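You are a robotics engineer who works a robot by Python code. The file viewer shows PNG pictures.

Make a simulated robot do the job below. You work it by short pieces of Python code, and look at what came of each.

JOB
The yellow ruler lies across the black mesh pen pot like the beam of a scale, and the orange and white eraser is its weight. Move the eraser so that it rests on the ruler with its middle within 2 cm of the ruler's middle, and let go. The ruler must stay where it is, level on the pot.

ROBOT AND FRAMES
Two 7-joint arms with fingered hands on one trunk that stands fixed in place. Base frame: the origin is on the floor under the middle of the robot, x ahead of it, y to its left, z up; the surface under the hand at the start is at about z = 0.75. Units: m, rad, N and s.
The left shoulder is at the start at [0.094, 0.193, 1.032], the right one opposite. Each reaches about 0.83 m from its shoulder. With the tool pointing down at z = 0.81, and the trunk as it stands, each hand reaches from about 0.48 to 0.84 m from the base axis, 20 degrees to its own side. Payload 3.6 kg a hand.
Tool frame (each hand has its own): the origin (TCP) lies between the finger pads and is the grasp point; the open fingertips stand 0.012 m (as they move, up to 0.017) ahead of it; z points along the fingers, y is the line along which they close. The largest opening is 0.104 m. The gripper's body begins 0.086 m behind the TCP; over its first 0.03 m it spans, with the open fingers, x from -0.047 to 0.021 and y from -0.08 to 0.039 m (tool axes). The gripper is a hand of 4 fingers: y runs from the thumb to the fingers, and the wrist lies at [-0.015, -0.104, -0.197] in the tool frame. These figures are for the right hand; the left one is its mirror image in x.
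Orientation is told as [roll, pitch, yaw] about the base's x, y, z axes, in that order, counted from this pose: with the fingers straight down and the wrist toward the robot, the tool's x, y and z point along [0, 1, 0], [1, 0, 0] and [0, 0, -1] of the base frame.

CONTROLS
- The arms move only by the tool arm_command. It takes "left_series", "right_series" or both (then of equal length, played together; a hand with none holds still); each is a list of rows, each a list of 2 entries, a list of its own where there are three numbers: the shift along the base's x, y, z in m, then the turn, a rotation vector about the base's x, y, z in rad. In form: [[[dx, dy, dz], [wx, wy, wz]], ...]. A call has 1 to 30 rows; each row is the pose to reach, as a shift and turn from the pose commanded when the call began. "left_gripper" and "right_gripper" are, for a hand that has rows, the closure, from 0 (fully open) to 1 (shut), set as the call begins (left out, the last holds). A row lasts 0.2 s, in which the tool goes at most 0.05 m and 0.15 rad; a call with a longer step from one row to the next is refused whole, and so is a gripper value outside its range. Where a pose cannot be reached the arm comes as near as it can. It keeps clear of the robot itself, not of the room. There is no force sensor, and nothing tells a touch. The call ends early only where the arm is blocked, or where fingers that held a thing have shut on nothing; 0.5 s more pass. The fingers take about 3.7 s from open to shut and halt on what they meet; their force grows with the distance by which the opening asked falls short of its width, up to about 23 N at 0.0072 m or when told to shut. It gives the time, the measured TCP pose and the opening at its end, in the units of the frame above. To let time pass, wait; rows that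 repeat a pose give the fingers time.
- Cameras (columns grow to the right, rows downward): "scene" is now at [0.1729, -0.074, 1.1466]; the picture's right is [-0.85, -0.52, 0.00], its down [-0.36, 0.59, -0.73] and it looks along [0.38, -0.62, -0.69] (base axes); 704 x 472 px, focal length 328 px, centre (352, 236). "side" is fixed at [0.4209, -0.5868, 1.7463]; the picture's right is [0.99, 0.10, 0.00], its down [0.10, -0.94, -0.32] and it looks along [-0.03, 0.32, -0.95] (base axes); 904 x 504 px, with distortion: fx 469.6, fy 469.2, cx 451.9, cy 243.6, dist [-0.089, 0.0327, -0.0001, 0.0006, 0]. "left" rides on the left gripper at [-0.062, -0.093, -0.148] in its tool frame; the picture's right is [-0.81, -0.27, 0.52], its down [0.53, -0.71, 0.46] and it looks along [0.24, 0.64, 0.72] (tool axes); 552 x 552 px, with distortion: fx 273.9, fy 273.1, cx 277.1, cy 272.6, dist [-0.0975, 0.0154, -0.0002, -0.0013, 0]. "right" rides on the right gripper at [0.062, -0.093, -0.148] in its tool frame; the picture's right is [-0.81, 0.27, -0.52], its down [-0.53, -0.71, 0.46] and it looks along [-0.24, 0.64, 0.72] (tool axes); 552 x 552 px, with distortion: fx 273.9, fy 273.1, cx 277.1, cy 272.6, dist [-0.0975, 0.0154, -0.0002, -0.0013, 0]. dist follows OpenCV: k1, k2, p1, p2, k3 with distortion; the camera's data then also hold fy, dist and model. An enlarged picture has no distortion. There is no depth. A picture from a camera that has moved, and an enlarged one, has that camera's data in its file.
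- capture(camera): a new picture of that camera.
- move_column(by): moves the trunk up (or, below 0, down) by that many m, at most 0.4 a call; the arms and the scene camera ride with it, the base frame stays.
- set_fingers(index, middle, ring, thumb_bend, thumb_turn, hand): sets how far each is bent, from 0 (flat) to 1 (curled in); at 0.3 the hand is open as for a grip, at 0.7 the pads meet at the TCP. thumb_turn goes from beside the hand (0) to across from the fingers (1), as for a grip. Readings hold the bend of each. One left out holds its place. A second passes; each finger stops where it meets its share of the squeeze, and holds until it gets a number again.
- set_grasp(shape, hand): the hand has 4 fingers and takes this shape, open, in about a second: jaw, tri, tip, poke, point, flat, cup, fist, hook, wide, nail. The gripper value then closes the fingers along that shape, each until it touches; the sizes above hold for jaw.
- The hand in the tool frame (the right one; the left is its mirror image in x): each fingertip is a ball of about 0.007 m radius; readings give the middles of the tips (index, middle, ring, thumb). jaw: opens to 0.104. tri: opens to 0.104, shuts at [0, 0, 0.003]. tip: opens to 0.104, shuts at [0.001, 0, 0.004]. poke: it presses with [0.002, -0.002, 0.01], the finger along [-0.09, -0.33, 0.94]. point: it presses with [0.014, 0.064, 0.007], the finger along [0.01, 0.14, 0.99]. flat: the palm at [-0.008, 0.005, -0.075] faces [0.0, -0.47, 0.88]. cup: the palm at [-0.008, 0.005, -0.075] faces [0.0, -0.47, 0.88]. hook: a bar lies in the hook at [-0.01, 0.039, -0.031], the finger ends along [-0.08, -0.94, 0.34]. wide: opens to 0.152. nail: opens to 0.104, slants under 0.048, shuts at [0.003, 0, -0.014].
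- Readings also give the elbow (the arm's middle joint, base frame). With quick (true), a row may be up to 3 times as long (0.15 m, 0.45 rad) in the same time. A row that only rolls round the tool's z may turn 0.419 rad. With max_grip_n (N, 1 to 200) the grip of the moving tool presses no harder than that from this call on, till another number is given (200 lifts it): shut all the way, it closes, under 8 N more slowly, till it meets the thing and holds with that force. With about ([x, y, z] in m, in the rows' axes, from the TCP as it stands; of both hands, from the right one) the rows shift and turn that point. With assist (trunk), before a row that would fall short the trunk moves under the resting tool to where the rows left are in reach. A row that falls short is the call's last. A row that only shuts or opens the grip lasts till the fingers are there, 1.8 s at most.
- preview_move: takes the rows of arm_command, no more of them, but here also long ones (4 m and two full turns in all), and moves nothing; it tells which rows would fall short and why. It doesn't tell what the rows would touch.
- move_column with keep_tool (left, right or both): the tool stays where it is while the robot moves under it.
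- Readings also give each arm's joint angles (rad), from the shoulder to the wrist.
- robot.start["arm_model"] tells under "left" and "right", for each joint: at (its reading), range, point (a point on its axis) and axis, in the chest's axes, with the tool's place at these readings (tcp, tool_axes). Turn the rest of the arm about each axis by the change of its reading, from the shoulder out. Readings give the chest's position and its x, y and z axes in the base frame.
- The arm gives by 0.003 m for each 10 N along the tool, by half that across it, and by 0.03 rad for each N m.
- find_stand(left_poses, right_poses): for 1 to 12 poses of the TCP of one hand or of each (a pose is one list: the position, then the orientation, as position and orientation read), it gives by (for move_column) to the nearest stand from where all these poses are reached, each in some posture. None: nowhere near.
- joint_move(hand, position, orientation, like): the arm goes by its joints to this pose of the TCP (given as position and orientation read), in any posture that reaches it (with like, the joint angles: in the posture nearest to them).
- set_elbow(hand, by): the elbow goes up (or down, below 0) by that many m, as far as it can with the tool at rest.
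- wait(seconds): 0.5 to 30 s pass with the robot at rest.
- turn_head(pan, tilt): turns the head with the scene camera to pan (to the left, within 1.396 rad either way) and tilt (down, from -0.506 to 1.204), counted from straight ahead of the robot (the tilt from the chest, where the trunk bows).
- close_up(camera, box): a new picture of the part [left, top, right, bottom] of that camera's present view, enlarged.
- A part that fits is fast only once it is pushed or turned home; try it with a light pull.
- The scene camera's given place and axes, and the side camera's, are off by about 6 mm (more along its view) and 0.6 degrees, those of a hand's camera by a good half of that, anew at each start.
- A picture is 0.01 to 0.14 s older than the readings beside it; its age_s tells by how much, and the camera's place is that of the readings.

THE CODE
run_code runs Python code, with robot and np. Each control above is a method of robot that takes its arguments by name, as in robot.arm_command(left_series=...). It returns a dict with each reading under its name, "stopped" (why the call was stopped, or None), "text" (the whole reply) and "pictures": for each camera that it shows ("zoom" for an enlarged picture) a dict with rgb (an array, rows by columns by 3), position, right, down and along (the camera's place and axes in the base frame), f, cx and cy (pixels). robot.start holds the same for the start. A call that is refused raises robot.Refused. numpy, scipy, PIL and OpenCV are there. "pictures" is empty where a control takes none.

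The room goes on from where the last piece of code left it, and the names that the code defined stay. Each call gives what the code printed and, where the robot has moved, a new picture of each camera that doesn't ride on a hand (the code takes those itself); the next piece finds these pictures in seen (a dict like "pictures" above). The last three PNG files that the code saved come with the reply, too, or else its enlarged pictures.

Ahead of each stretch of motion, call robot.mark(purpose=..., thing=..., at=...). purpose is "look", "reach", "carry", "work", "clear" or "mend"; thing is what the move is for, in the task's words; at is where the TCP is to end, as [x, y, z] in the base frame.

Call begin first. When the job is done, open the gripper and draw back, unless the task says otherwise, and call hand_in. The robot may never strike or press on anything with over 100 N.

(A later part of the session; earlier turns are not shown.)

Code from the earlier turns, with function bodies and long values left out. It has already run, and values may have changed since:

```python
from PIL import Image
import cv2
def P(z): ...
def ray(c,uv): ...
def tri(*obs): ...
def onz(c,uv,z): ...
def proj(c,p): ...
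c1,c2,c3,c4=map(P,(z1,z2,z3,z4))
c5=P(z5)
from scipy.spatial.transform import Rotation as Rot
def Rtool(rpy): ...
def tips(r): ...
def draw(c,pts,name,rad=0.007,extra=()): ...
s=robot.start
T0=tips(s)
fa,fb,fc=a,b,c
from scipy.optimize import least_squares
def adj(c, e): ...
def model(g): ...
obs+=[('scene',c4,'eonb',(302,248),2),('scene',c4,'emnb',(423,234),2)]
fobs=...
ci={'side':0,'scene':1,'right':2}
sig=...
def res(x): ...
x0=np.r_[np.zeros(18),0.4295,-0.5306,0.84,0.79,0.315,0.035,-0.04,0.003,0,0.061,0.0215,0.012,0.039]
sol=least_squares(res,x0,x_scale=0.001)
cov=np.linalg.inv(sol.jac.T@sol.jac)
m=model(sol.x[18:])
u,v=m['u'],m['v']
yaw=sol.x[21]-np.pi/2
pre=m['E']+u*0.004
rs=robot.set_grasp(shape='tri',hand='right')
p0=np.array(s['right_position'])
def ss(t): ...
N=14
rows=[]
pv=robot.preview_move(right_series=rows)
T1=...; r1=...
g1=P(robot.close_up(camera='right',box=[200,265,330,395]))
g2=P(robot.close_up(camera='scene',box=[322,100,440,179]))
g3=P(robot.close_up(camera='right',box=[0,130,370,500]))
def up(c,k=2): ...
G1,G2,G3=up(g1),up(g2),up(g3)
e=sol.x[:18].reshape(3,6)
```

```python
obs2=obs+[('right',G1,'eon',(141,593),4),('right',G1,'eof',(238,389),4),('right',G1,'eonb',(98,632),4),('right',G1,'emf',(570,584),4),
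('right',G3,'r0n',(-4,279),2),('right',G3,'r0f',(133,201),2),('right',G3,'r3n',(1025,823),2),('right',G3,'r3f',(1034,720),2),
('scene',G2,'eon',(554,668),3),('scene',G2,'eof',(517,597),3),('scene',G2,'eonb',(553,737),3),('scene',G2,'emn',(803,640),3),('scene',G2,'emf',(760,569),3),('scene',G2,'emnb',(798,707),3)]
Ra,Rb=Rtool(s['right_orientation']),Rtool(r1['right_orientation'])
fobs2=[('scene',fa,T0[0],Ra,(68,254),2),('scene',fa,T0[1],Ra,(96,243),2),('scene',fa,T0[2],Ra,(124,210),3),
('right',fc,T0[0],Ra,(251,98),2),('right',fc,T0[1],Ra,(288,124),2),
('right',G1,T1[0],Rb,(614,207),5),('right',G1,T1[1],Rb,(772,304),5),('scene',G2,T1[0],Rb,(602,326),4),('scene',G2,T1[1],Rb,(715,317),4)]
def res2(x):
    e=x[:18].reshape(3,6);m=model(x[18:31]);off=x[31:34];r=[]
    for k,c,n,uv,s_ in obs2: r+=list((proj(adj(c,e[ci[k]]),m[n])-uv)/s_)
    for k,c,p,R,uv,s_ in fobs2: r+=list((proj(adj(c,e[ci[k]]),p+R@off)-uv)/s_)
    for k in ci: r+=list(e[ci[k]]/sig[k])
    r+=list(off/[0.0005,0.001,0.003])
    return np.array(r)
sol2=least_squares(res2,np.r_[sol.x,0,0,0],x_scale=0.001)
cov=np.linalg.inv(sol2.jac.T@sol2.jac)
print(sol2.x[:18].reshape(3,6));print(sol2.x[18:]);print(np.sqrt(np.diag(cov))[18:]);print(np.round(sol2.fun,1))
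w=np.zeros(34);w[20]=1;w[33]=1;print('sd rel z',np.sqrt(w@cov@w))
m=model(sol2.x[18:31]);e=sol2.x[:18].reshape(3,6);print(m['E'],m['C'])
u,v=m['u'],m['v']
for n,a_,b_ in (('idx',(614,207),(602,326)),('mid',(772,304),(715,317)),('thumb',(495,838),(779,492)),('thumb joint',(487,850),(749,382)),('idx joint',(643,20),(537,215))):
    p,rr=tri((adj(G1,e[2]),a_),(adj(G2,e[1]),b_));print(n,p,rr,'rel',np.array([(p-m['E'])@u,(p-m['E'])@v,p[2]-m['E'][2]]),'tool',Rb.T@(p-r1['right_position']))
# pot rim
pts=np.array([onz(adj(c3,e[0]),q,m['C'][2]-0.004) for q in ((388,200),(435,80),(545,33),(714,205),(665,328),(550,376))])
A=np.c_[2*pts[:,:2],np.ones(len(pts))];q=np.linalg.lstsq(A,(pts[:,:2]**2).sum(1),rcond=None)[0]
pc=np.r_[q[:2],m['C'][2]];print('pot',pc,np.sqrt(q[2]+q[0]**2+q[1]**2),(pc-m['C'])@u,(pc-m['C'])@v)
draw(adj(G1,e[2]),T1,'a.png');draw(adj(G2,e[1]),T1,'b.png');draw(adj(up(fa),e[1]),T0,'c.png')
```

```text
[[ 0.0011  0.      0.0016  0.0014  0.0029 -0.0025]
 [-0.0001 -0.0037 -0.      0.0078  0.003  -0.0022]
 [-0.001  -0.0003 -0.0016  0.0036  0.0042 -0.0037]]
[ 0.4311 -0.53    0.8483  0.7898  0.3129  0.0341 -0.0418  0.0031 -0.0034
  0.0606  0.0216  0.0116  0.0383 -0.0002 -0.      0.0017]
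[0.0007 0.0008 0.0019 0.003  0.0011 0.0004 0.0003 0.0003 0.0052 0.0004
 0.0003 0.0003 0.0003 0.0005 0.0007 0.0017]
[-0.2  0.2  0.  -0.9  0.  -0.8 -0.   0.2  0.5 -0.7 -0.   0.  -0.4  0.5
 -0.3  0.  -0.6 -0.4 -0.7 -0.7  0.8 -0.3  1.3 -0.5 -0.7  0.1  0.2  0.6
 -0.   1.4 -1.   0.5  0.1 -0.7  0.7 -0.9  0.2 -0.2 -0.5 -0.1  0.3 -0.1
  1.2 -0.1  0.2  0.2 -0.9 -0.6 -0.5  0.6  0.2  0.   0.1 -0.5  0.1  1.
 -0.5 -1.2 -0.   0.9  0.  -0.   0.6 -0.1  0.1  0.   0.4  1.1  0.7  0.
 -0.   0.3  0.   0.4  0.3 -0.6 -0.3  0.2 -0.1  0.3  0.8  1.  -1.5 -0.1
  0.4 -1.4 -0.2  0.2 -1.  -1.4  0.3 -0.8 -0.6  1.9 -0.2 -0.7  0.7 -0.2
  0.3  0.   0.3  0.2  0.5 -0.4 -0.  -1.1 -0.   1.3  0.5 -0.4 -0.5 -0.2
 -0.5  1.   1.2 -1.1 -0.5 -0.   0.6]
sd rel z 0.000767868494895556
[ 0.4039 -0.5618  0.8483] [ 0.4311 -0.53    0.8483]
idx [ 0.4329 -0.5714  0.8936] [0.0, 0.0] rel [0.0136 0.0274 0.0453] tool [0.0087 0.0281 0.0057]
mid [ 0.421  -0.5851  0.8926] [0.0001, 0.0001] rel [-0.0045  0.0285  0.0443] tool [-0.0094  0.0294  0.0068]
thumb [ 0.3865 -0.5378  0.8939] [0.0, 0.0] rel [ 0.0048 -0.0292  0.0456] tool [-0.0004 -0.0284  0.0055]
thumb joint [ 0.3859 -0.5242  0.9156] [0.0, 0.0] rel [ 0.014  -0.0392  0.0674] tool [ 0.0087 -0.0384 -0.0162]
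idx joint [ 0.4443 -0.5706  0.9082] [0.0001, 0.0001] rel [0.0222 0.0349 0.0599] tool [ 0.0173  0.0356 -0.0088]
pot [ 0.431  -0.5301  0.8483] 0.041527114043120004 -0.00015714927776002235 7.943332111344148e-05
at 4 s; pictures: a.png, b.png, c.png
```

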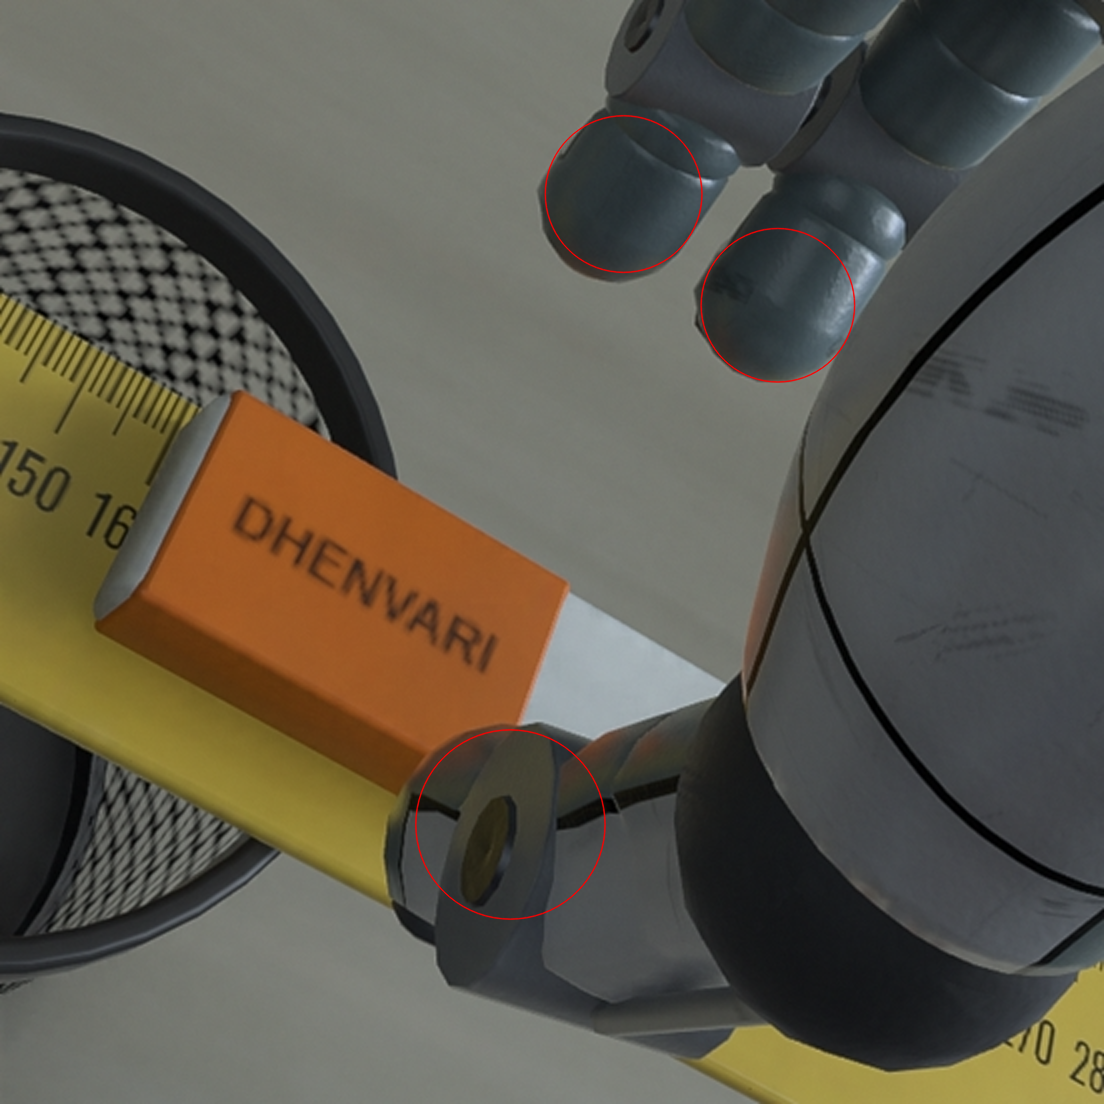

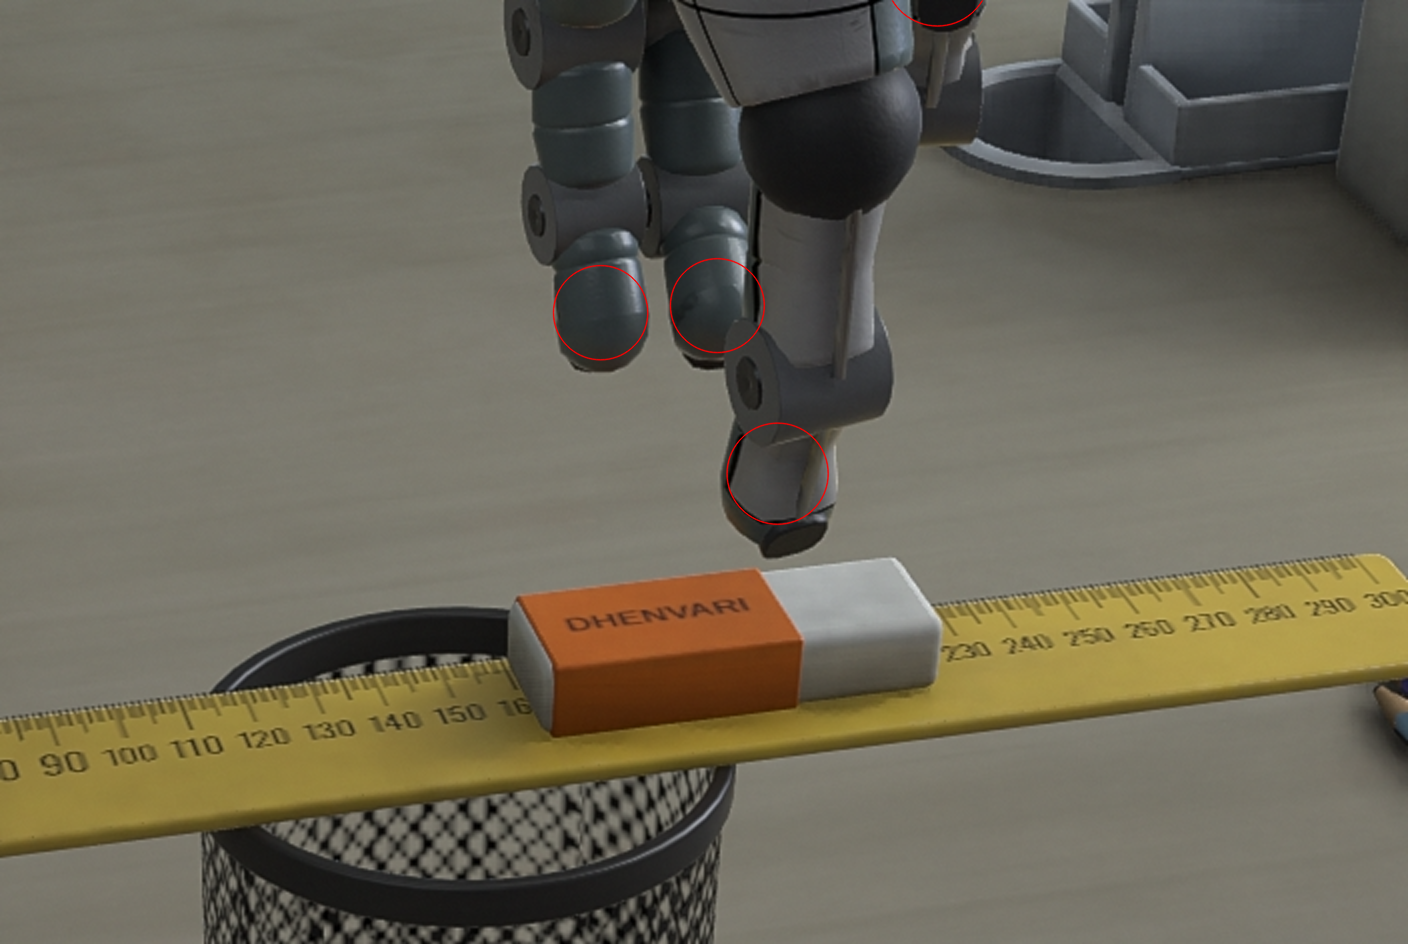

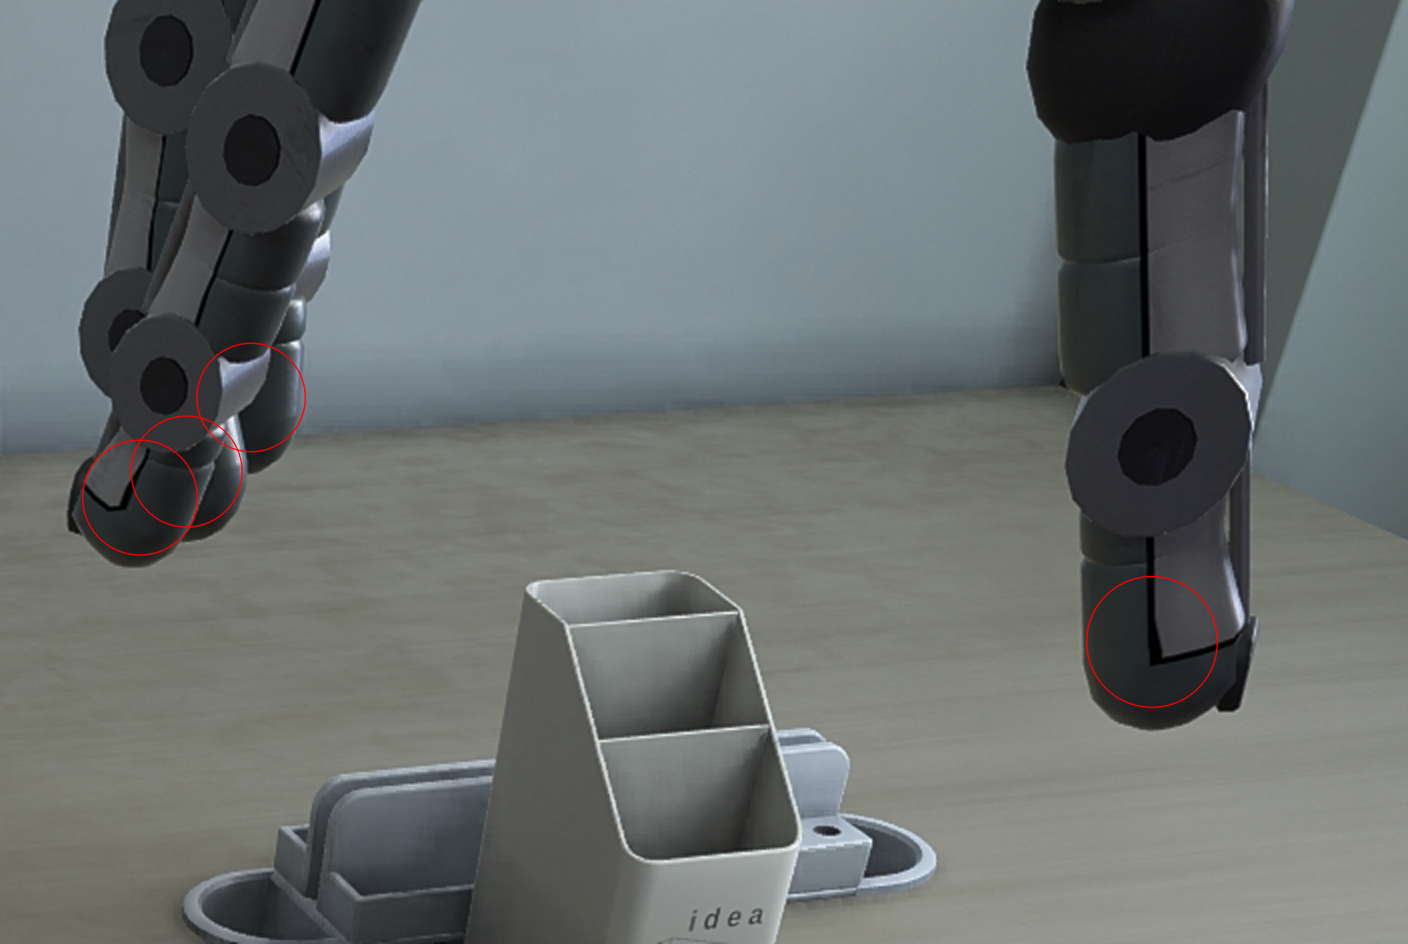

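```python
d=u*0.002+v*0.0005+np.array([0,0,-0.0358])
cmd=pre+d
robot.mark(purpose='reach',thing='orange and white eraser',at=[float(q) for q in cmd])
N=8
rows=[[[float(q) for q in d*ss(i/N)],[0,0,0.002*ss(i/N)]] for i in range(1,N+1)]
r2=robot.arm_command(right_series=rows,right_gripper=0.69,max_grip_n=4)
def show(r):
    print({k:r[k] for k in r if k.startswith('right') or k in('stopped','t')})
show(r2);T2=tips(r2);print(T2)
H1=up(P(robot.close_up(camera='right',box=[210,265,340,395])))
H2=up(P(robot.close_up(camera='scene',box=[322,110,440,189])))
Image.fromarray(H1['rgb']).save('H1.png');Image.fromarray(H2['rgb']).save('H2.png')
for n,g,k in (('H1',H1,2),('H2',H2,1)):
    print(n,{q:tuple(np.round(proj(adj(g,e[k]),m[q])).astype(int).tolist()) for q in m if q[0] in 'e'},[np.round(proj(adj(g,e[k]),t-[0,0,0.0017])) for t in T2])
```

```text
{'stopped': None, 't': 6.0, 'right_position': [0.4082, -0.5579, 0.8651], 'right_orientation': [-0.002, 0.001, -0.786], 'right_opening': 0.0334, 'right_shape': 'tri', 'right_bend': [0.58, 0.58, 0.95, 0.57, 1.0], 'right_fingertips': [[0.0081, 0.0239, 0.0037], [-0.0084, 0.0231, 0.0039], [-0.0247, -0.0067, -0.0554], [-0.0005, -0.0236, 0.0029]], 'right_joint angles': [-0.539, 1.29, 1.368, 1.967, 1.037, -1.375, 0.904], 'right_elbow': [0.0425, -0.4981, 1.0033], "right joints allow a turn about the tool's z of": [1.222, -3.316]}
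[[ 0.4308 -0.5691  0.8614]
 [ 0.4186 -0.5802  0.8612]
 [ 0.3861 -0.5706  0.9206]
 [ 0.3912 -0.5416  0.8622]]
H1 {'eon': (225, 490), 'eof': (323, 271), 'eonb': (165, 537), 'emn': (627, 724), 'emf': (692, 499), 'emnb': (553, 757), 'ewn': (843, 849), 'ewf': (891, 621), 'ewnb': (761, 876)} [array([530., 251.]), array([676., 354.]), array([1279.,  516.]), array([447., 789.])]
H2 {'eon': (556, 549), 'eof': (517, 479), 'eonb': (553, 619), 'emn': (804, 519), 'emf': (759, 450), 'emnb': (798, 589), 'ewn': (946, 502), 'ewf': (898, 434), 'ewnb': (938, 571)} [array([597., 427.]), array([701., 418.]), array([902., 114.]), array([745., 567.])]
at 6 s; pictures: scene, side, H1.png, H2.png
```

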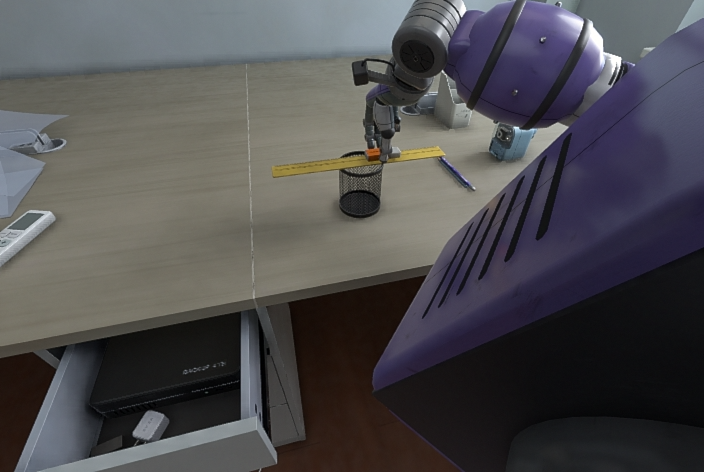

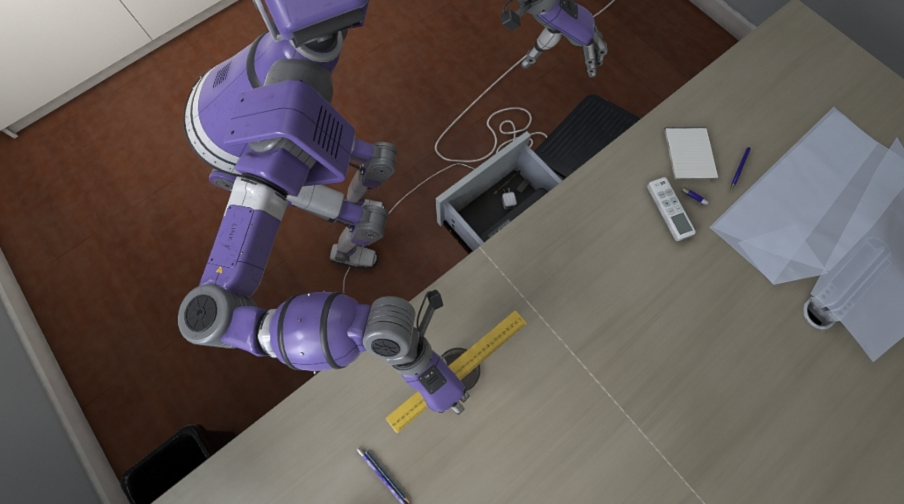

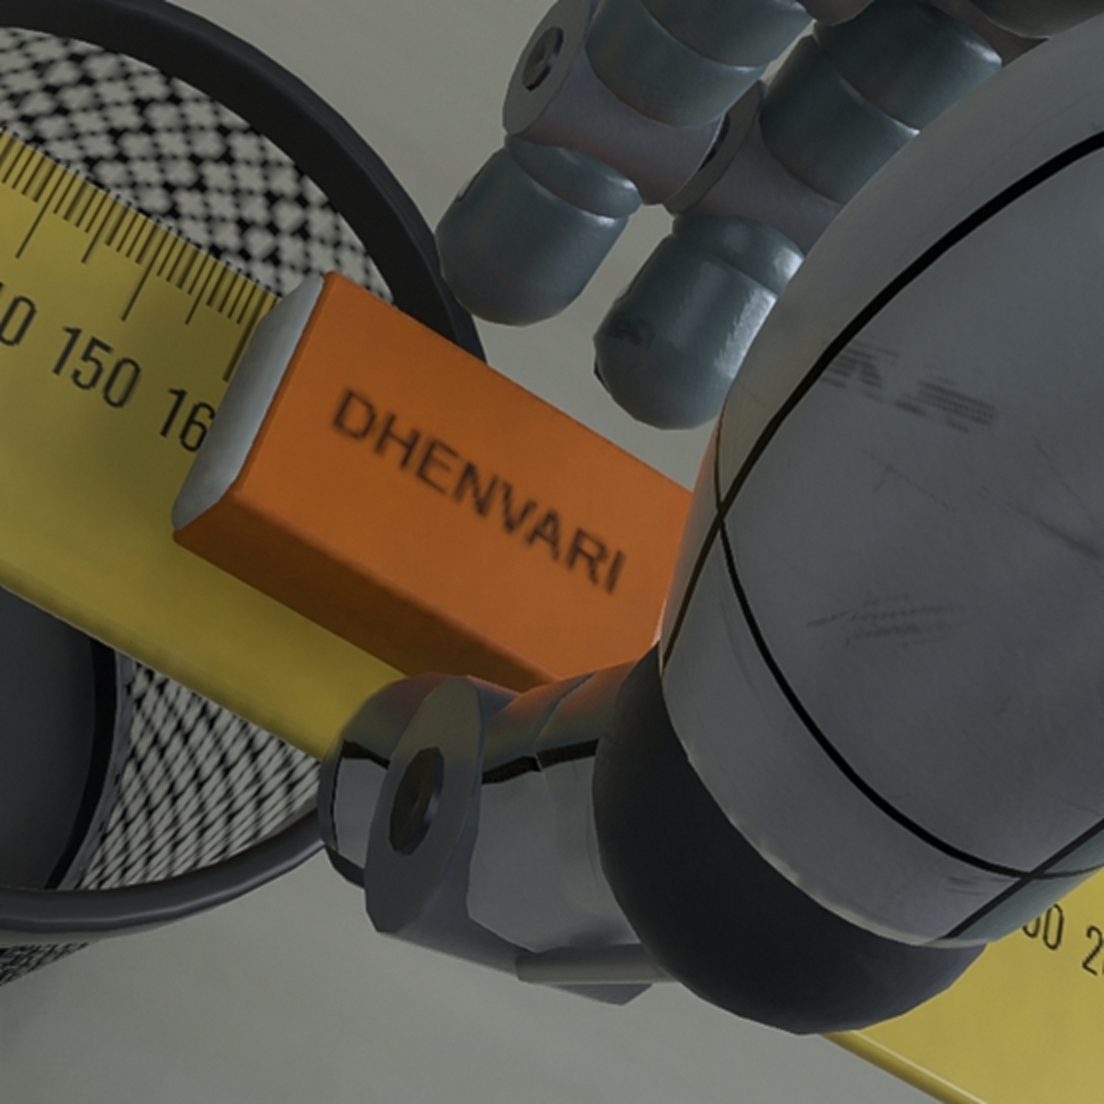

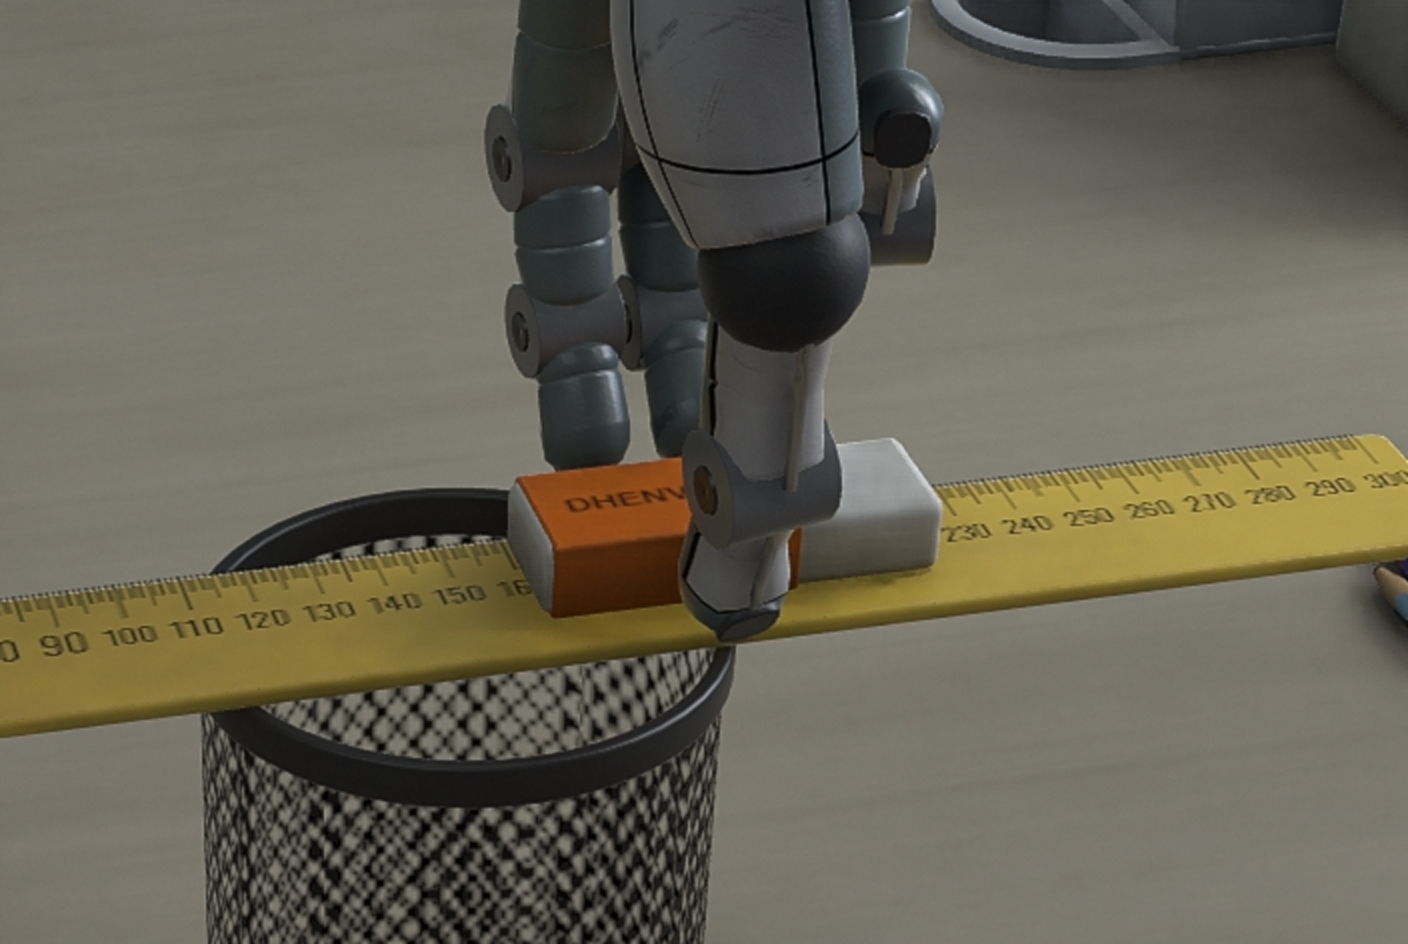

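```python
def rel(p): return np.array([(p-m['E'])@u,(p-m['E'])@v,p[2]-m['E'][2]])
for n,a_,b_ in (('idx',(516,248),(586,429)),('mid',(672,352),(695,418)),('thumb',(428,786),(736,578)),('thumb joint',(416,801),(705,489)),('idx joint',(541,57),(519,331)),
   ('eon',(230,491),(554,549)),('eof',(329,271),(517,477)),('eonb',(175,540),(553,617)),('nail',(330,862),(719,638))):
    p,rr=tri((adj(H1,e[2]),a_),(adj(H2,e[1]),b_));print(n,rr,rel(p))
print(rel(np.array(r2['right_position'])))
```

```text
idx [0.0003, 0.0003] [0.0155 0.0236 0.0115]
mid [0.0002, 0.0002] [-0.0018  0.023   0.0116]
thumb [0.0002, 0.0002] [ 0.0064 -0.023   0.0105]
thumb joint [0.0003, 0.0003] [ 0.0158 -0.0337  0.0317]
idx joint [0.0003, 0.0003] [0.024  0.0326 0.0242]
eon [0.0003, 0.0003] [ 0.0302 -0.0104  0.0114]
eof [0.0002, 0.0002] [0.03   0.0112 0.0117]
eonb [0.0004, 0.0004] [ 0.0299 -0.0106  0.0002]
nail [0.0006, 0.0006] [ 0.0102 -0.0295  0.0049]
[0.0058 0.0003 0.0168]
at 6 s; pictures: none, as the robot has not moved
```

```python
cmd=cmd+[0,0,-0.0014]
robot.mark(purpose='reach',thing='orange and white eraser',at=[float(q) for q in cmd])
r3=robot.arm_command(right_series=[[[0,0,-0.0014],[0,0,0]]]*5,right_gripper=1.0,max_grip_n=4)
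show(r3);T3=tips(r3);print([rel(t) for t in T3])
def look():
    A=up(P(robot.close_up(camera='right',box=[210,265,340,395])))
    B=up(P(robot.close_up(camera='scene',box=[322,110,440,189])))
    Image.fromarray(A['rgb']).save('A.png');Image.fromarray(B['rgb']).save('B.png')
    return A,B
I1,I2=look()
```

```text
{'stopped': None, 't': 7.5, 'right_position': [0.4092, -0.5578, 0.8633], 'right_orientation': [-0.002, 0.001, -0.786], 'right_opening': 0.0204, 'right_shape': 'tri', 'right_bend': [0.63, 0.64, 0.98, 0.62, 1.0], 'right_fingertips': [[0.0089, 0.0156, 0.0034], [-0.0092, 0.0159, 0.0046], [-0.0254, -0.0069, -0.059], [0.0005, -0.0176, 0.0034]], 'right_joint angles': [-0.541, 1.288, 1.365, 1.967, 1.035, -1.37, 0.906], 'right_elbow': [0.0405, -0.5002, 1.0002], "right joints allow a turn about the tool's z of": [1.222, -3.316]}
[array([0.0154, 0.0166, 0.0116]), array([-0.0027,  0.0168,  0.0104]), array([-0.0187, -0.006 ,  0.0741]), array([ 0.0072, -0.0166,  0.0116])]
at 7 s; pictures: scene, side, A.png, B.png
```

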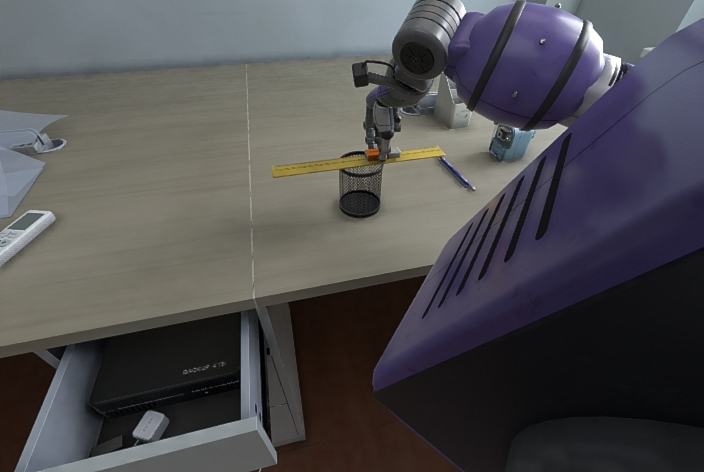

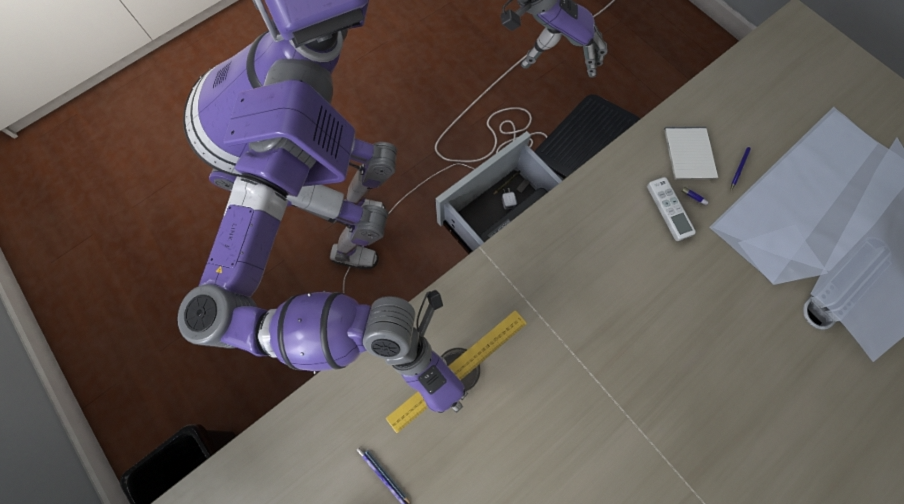

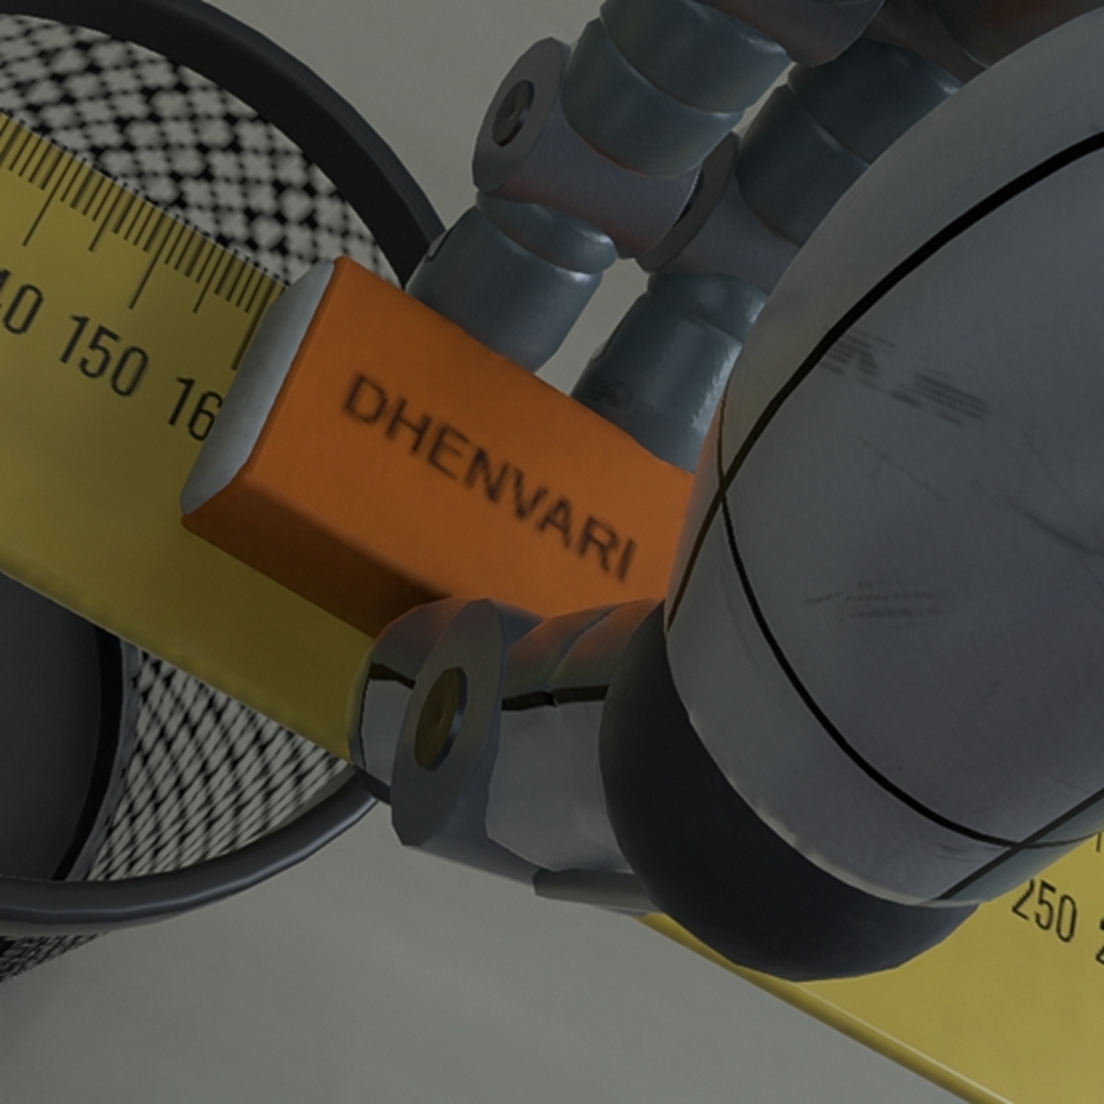

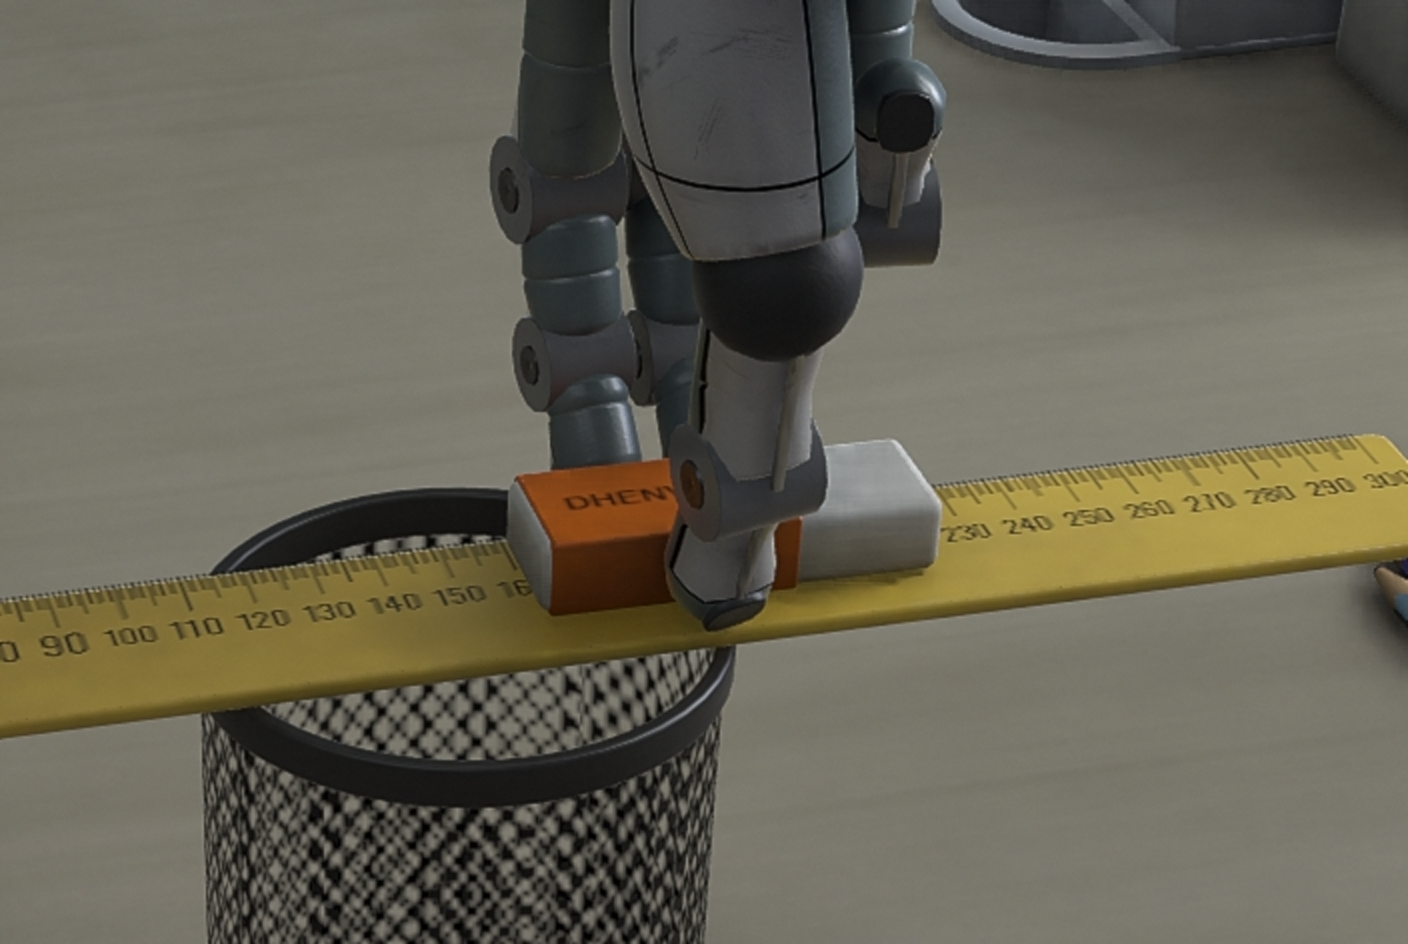

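```python
D=m['C']-m['E'];print(D)
place=cmd+D
robot.mark(purpose='carry',thing='orange and white eraser',at=[float(q) for q in place])
fr=[0,0,0,0.05,0.18,0.38,0.62,0.82,0.95,1,1]
hz=[0.001,0.0035,0.007,0.0095,0.011,0.0115,0.0115,0.0105,0.0085,0.006,0.004]
rows=[[[float(D[0]*f_),float(D[1]*f_),h_],[0,0,0]] for f_,h_ in zip(fr,hz)]
r4=robot.arm_command(right_series=rows)
show(r4)
J1,J2=look()
```

```text
[0.0272 0.0318 0.    ]
{'stopped': None, 't': 10.2, 'right_position': [0.4365, -0.5246, 0.8671], 'right_orientation': [0.0, 0.001, -0.786], 'right_opening': 0.0184, 'right_shape': 'tri', 'right_bend': [0.63, 0.64, 1.0, 0.62, 1.0], 'right_fingertips': [[0.0087, 0.0155, 0.0039], [-0.0096, 0.0157, 0.0042], [-0.0257, -0.0063, -0.0624], [0.0005, -0.0176, 0.0034]], 'right_joint angles': [-0.531, 1.389, 1.33, 1.997, 1.019, -1.41, 1.033], 'right_elbow': [0.0705, -0.5034, 1.0148], "right joints allow a turn about the tool's z of": [2.793, -3.316]}
at 10 s; pictures: scene, side, A.png, B.png
```

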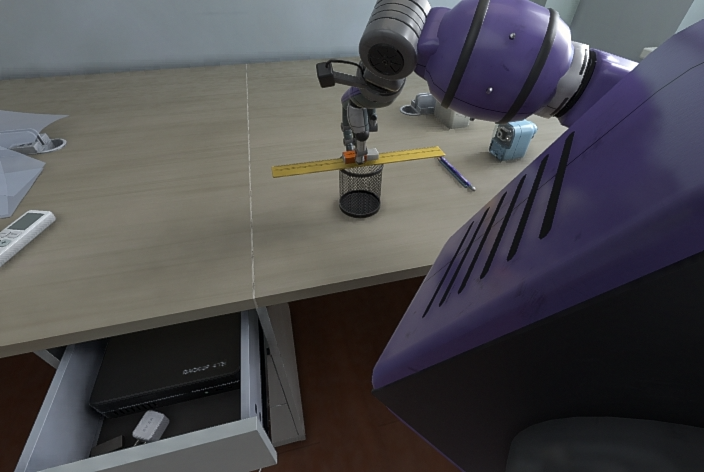

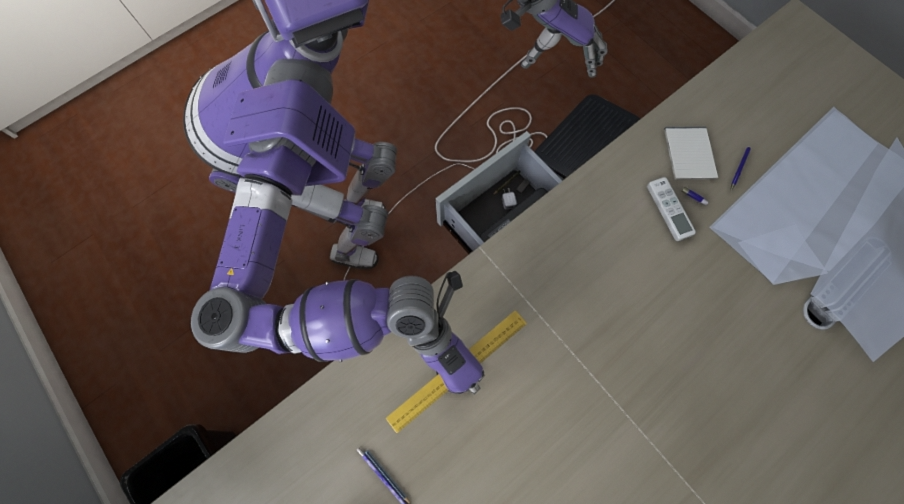

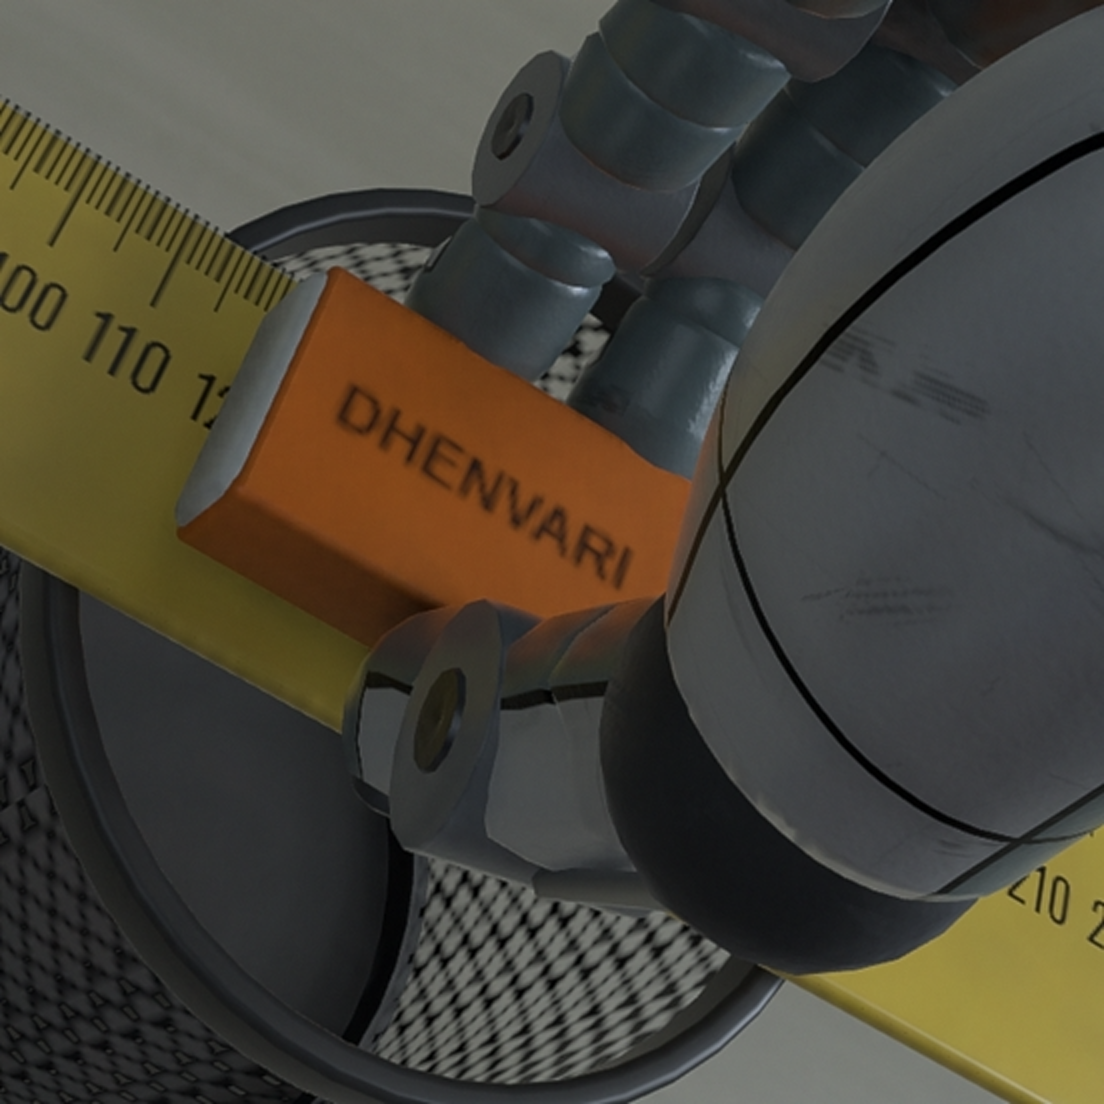

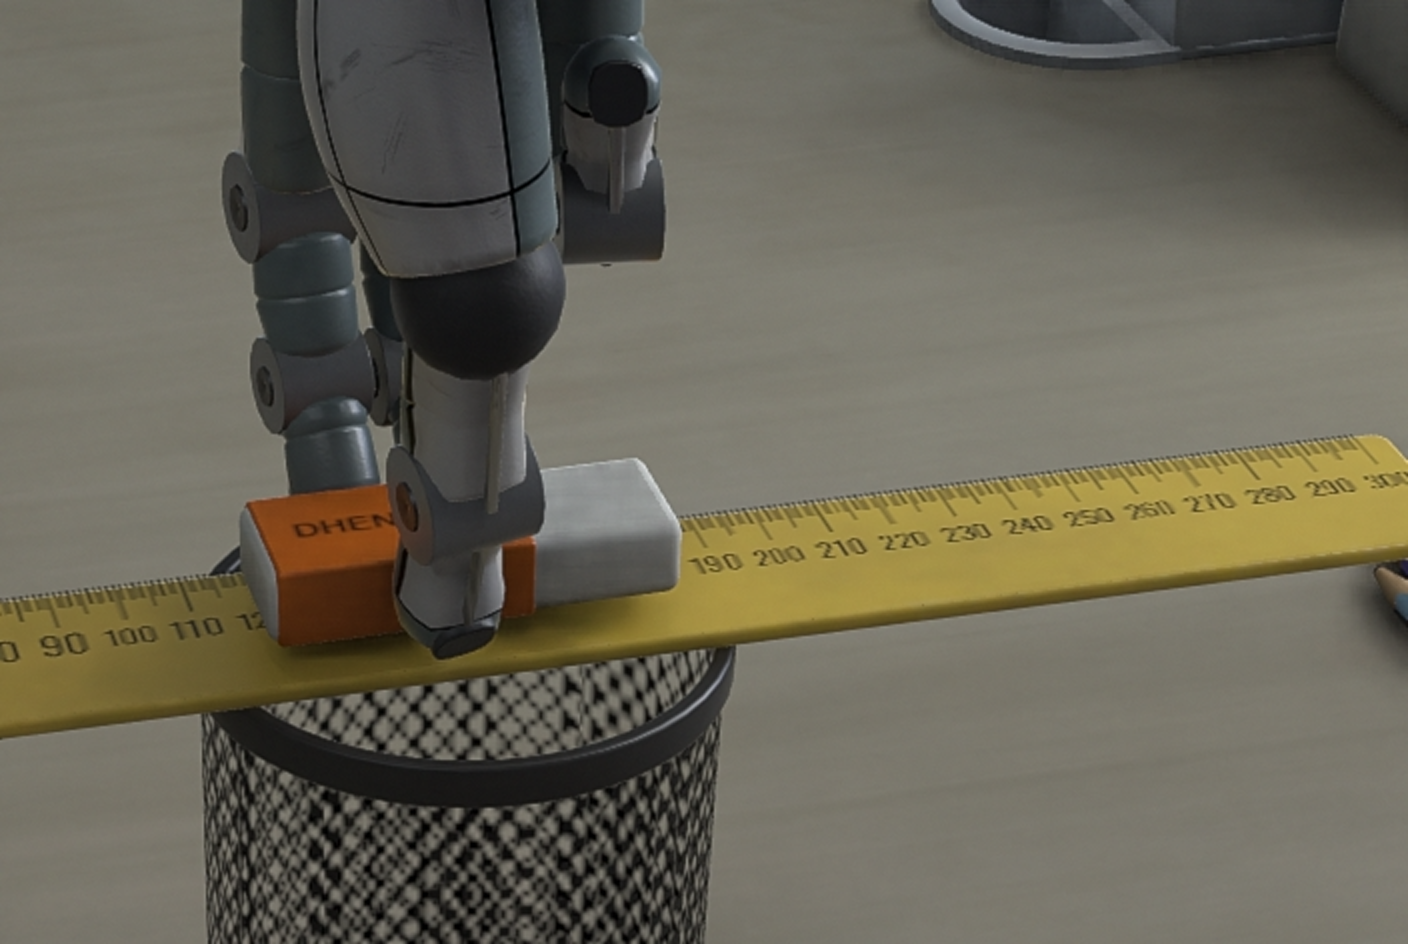

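```python
def relC(p): return np.array([(p-m['C'])@u,(p-m['C'])@v,p[2]-m['C'][2]])
hs=[]
for n,a_,b_,z0 in (('eon',(238,484),(279,572),0.0114),('eof',(333,267),(245,502),0.0117),('eonb',(179,535),(280,647),0.0002)):
    p,rr=tri((adj(J1,e[2]),a_),(adj(J2,e[1]),b_));print(n,rr,relC(p));hs.append(relC(p)[2]-z0)
print(hs)
dz=-float(np.clip((np.mean(hs)+0.004)/2,0.0032,0.0042));print(dz)
rows=[[[0,0,dz*f_],[0,0,0]] for f_ in (0.4,0.75,0.95,1)]
r5=robot.arm_command(right_series=rows)
show(r5)
K1,K2=look()
```

```text
eon [0.0001, 0.0001] [ 0.0319 -0.014   0.017 ]
eof [0.0, 0.0] [0.0321 0.0071 0.0169]
eonb [0.0001, 0.0001] [ 0.0317 -0.0138  0.0048]
[np.float64(0.005592982716266147), np.float64(0.005202837830803707), np.float64(0.004550422716888747)]
-0.0042
{'stopped': None, 't': 11.0, 'right_position': [0.4359, -0.5247, 0.8631], 'right_orientation': [0.0, 0.001, -0.786], 'right_opening': 0.0184, 'right_shape': 'tri', 'right_bend': [0.63, 0.64, 1.0, 0.62, 1.0], 'right_fingertips': [[0.0087, 0.0155, 0.0039], [-0.0096, 0.0157, 0.0042], [-0.0257, -0.0063, -0.0624], [0.0005, -0.0176, 0.0034]], 'right_joint angles': [-0.534, 1.384, 1.323, 2.0, 1.014, -1.4, 1.037], 'right_elbow': [0.0678, -0.5047, 1.0136], "right joints allow a turn about the tool's z of": [2.793, -3.316]}
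at 11 s; pictures: scene, side, A.png, B.png
```

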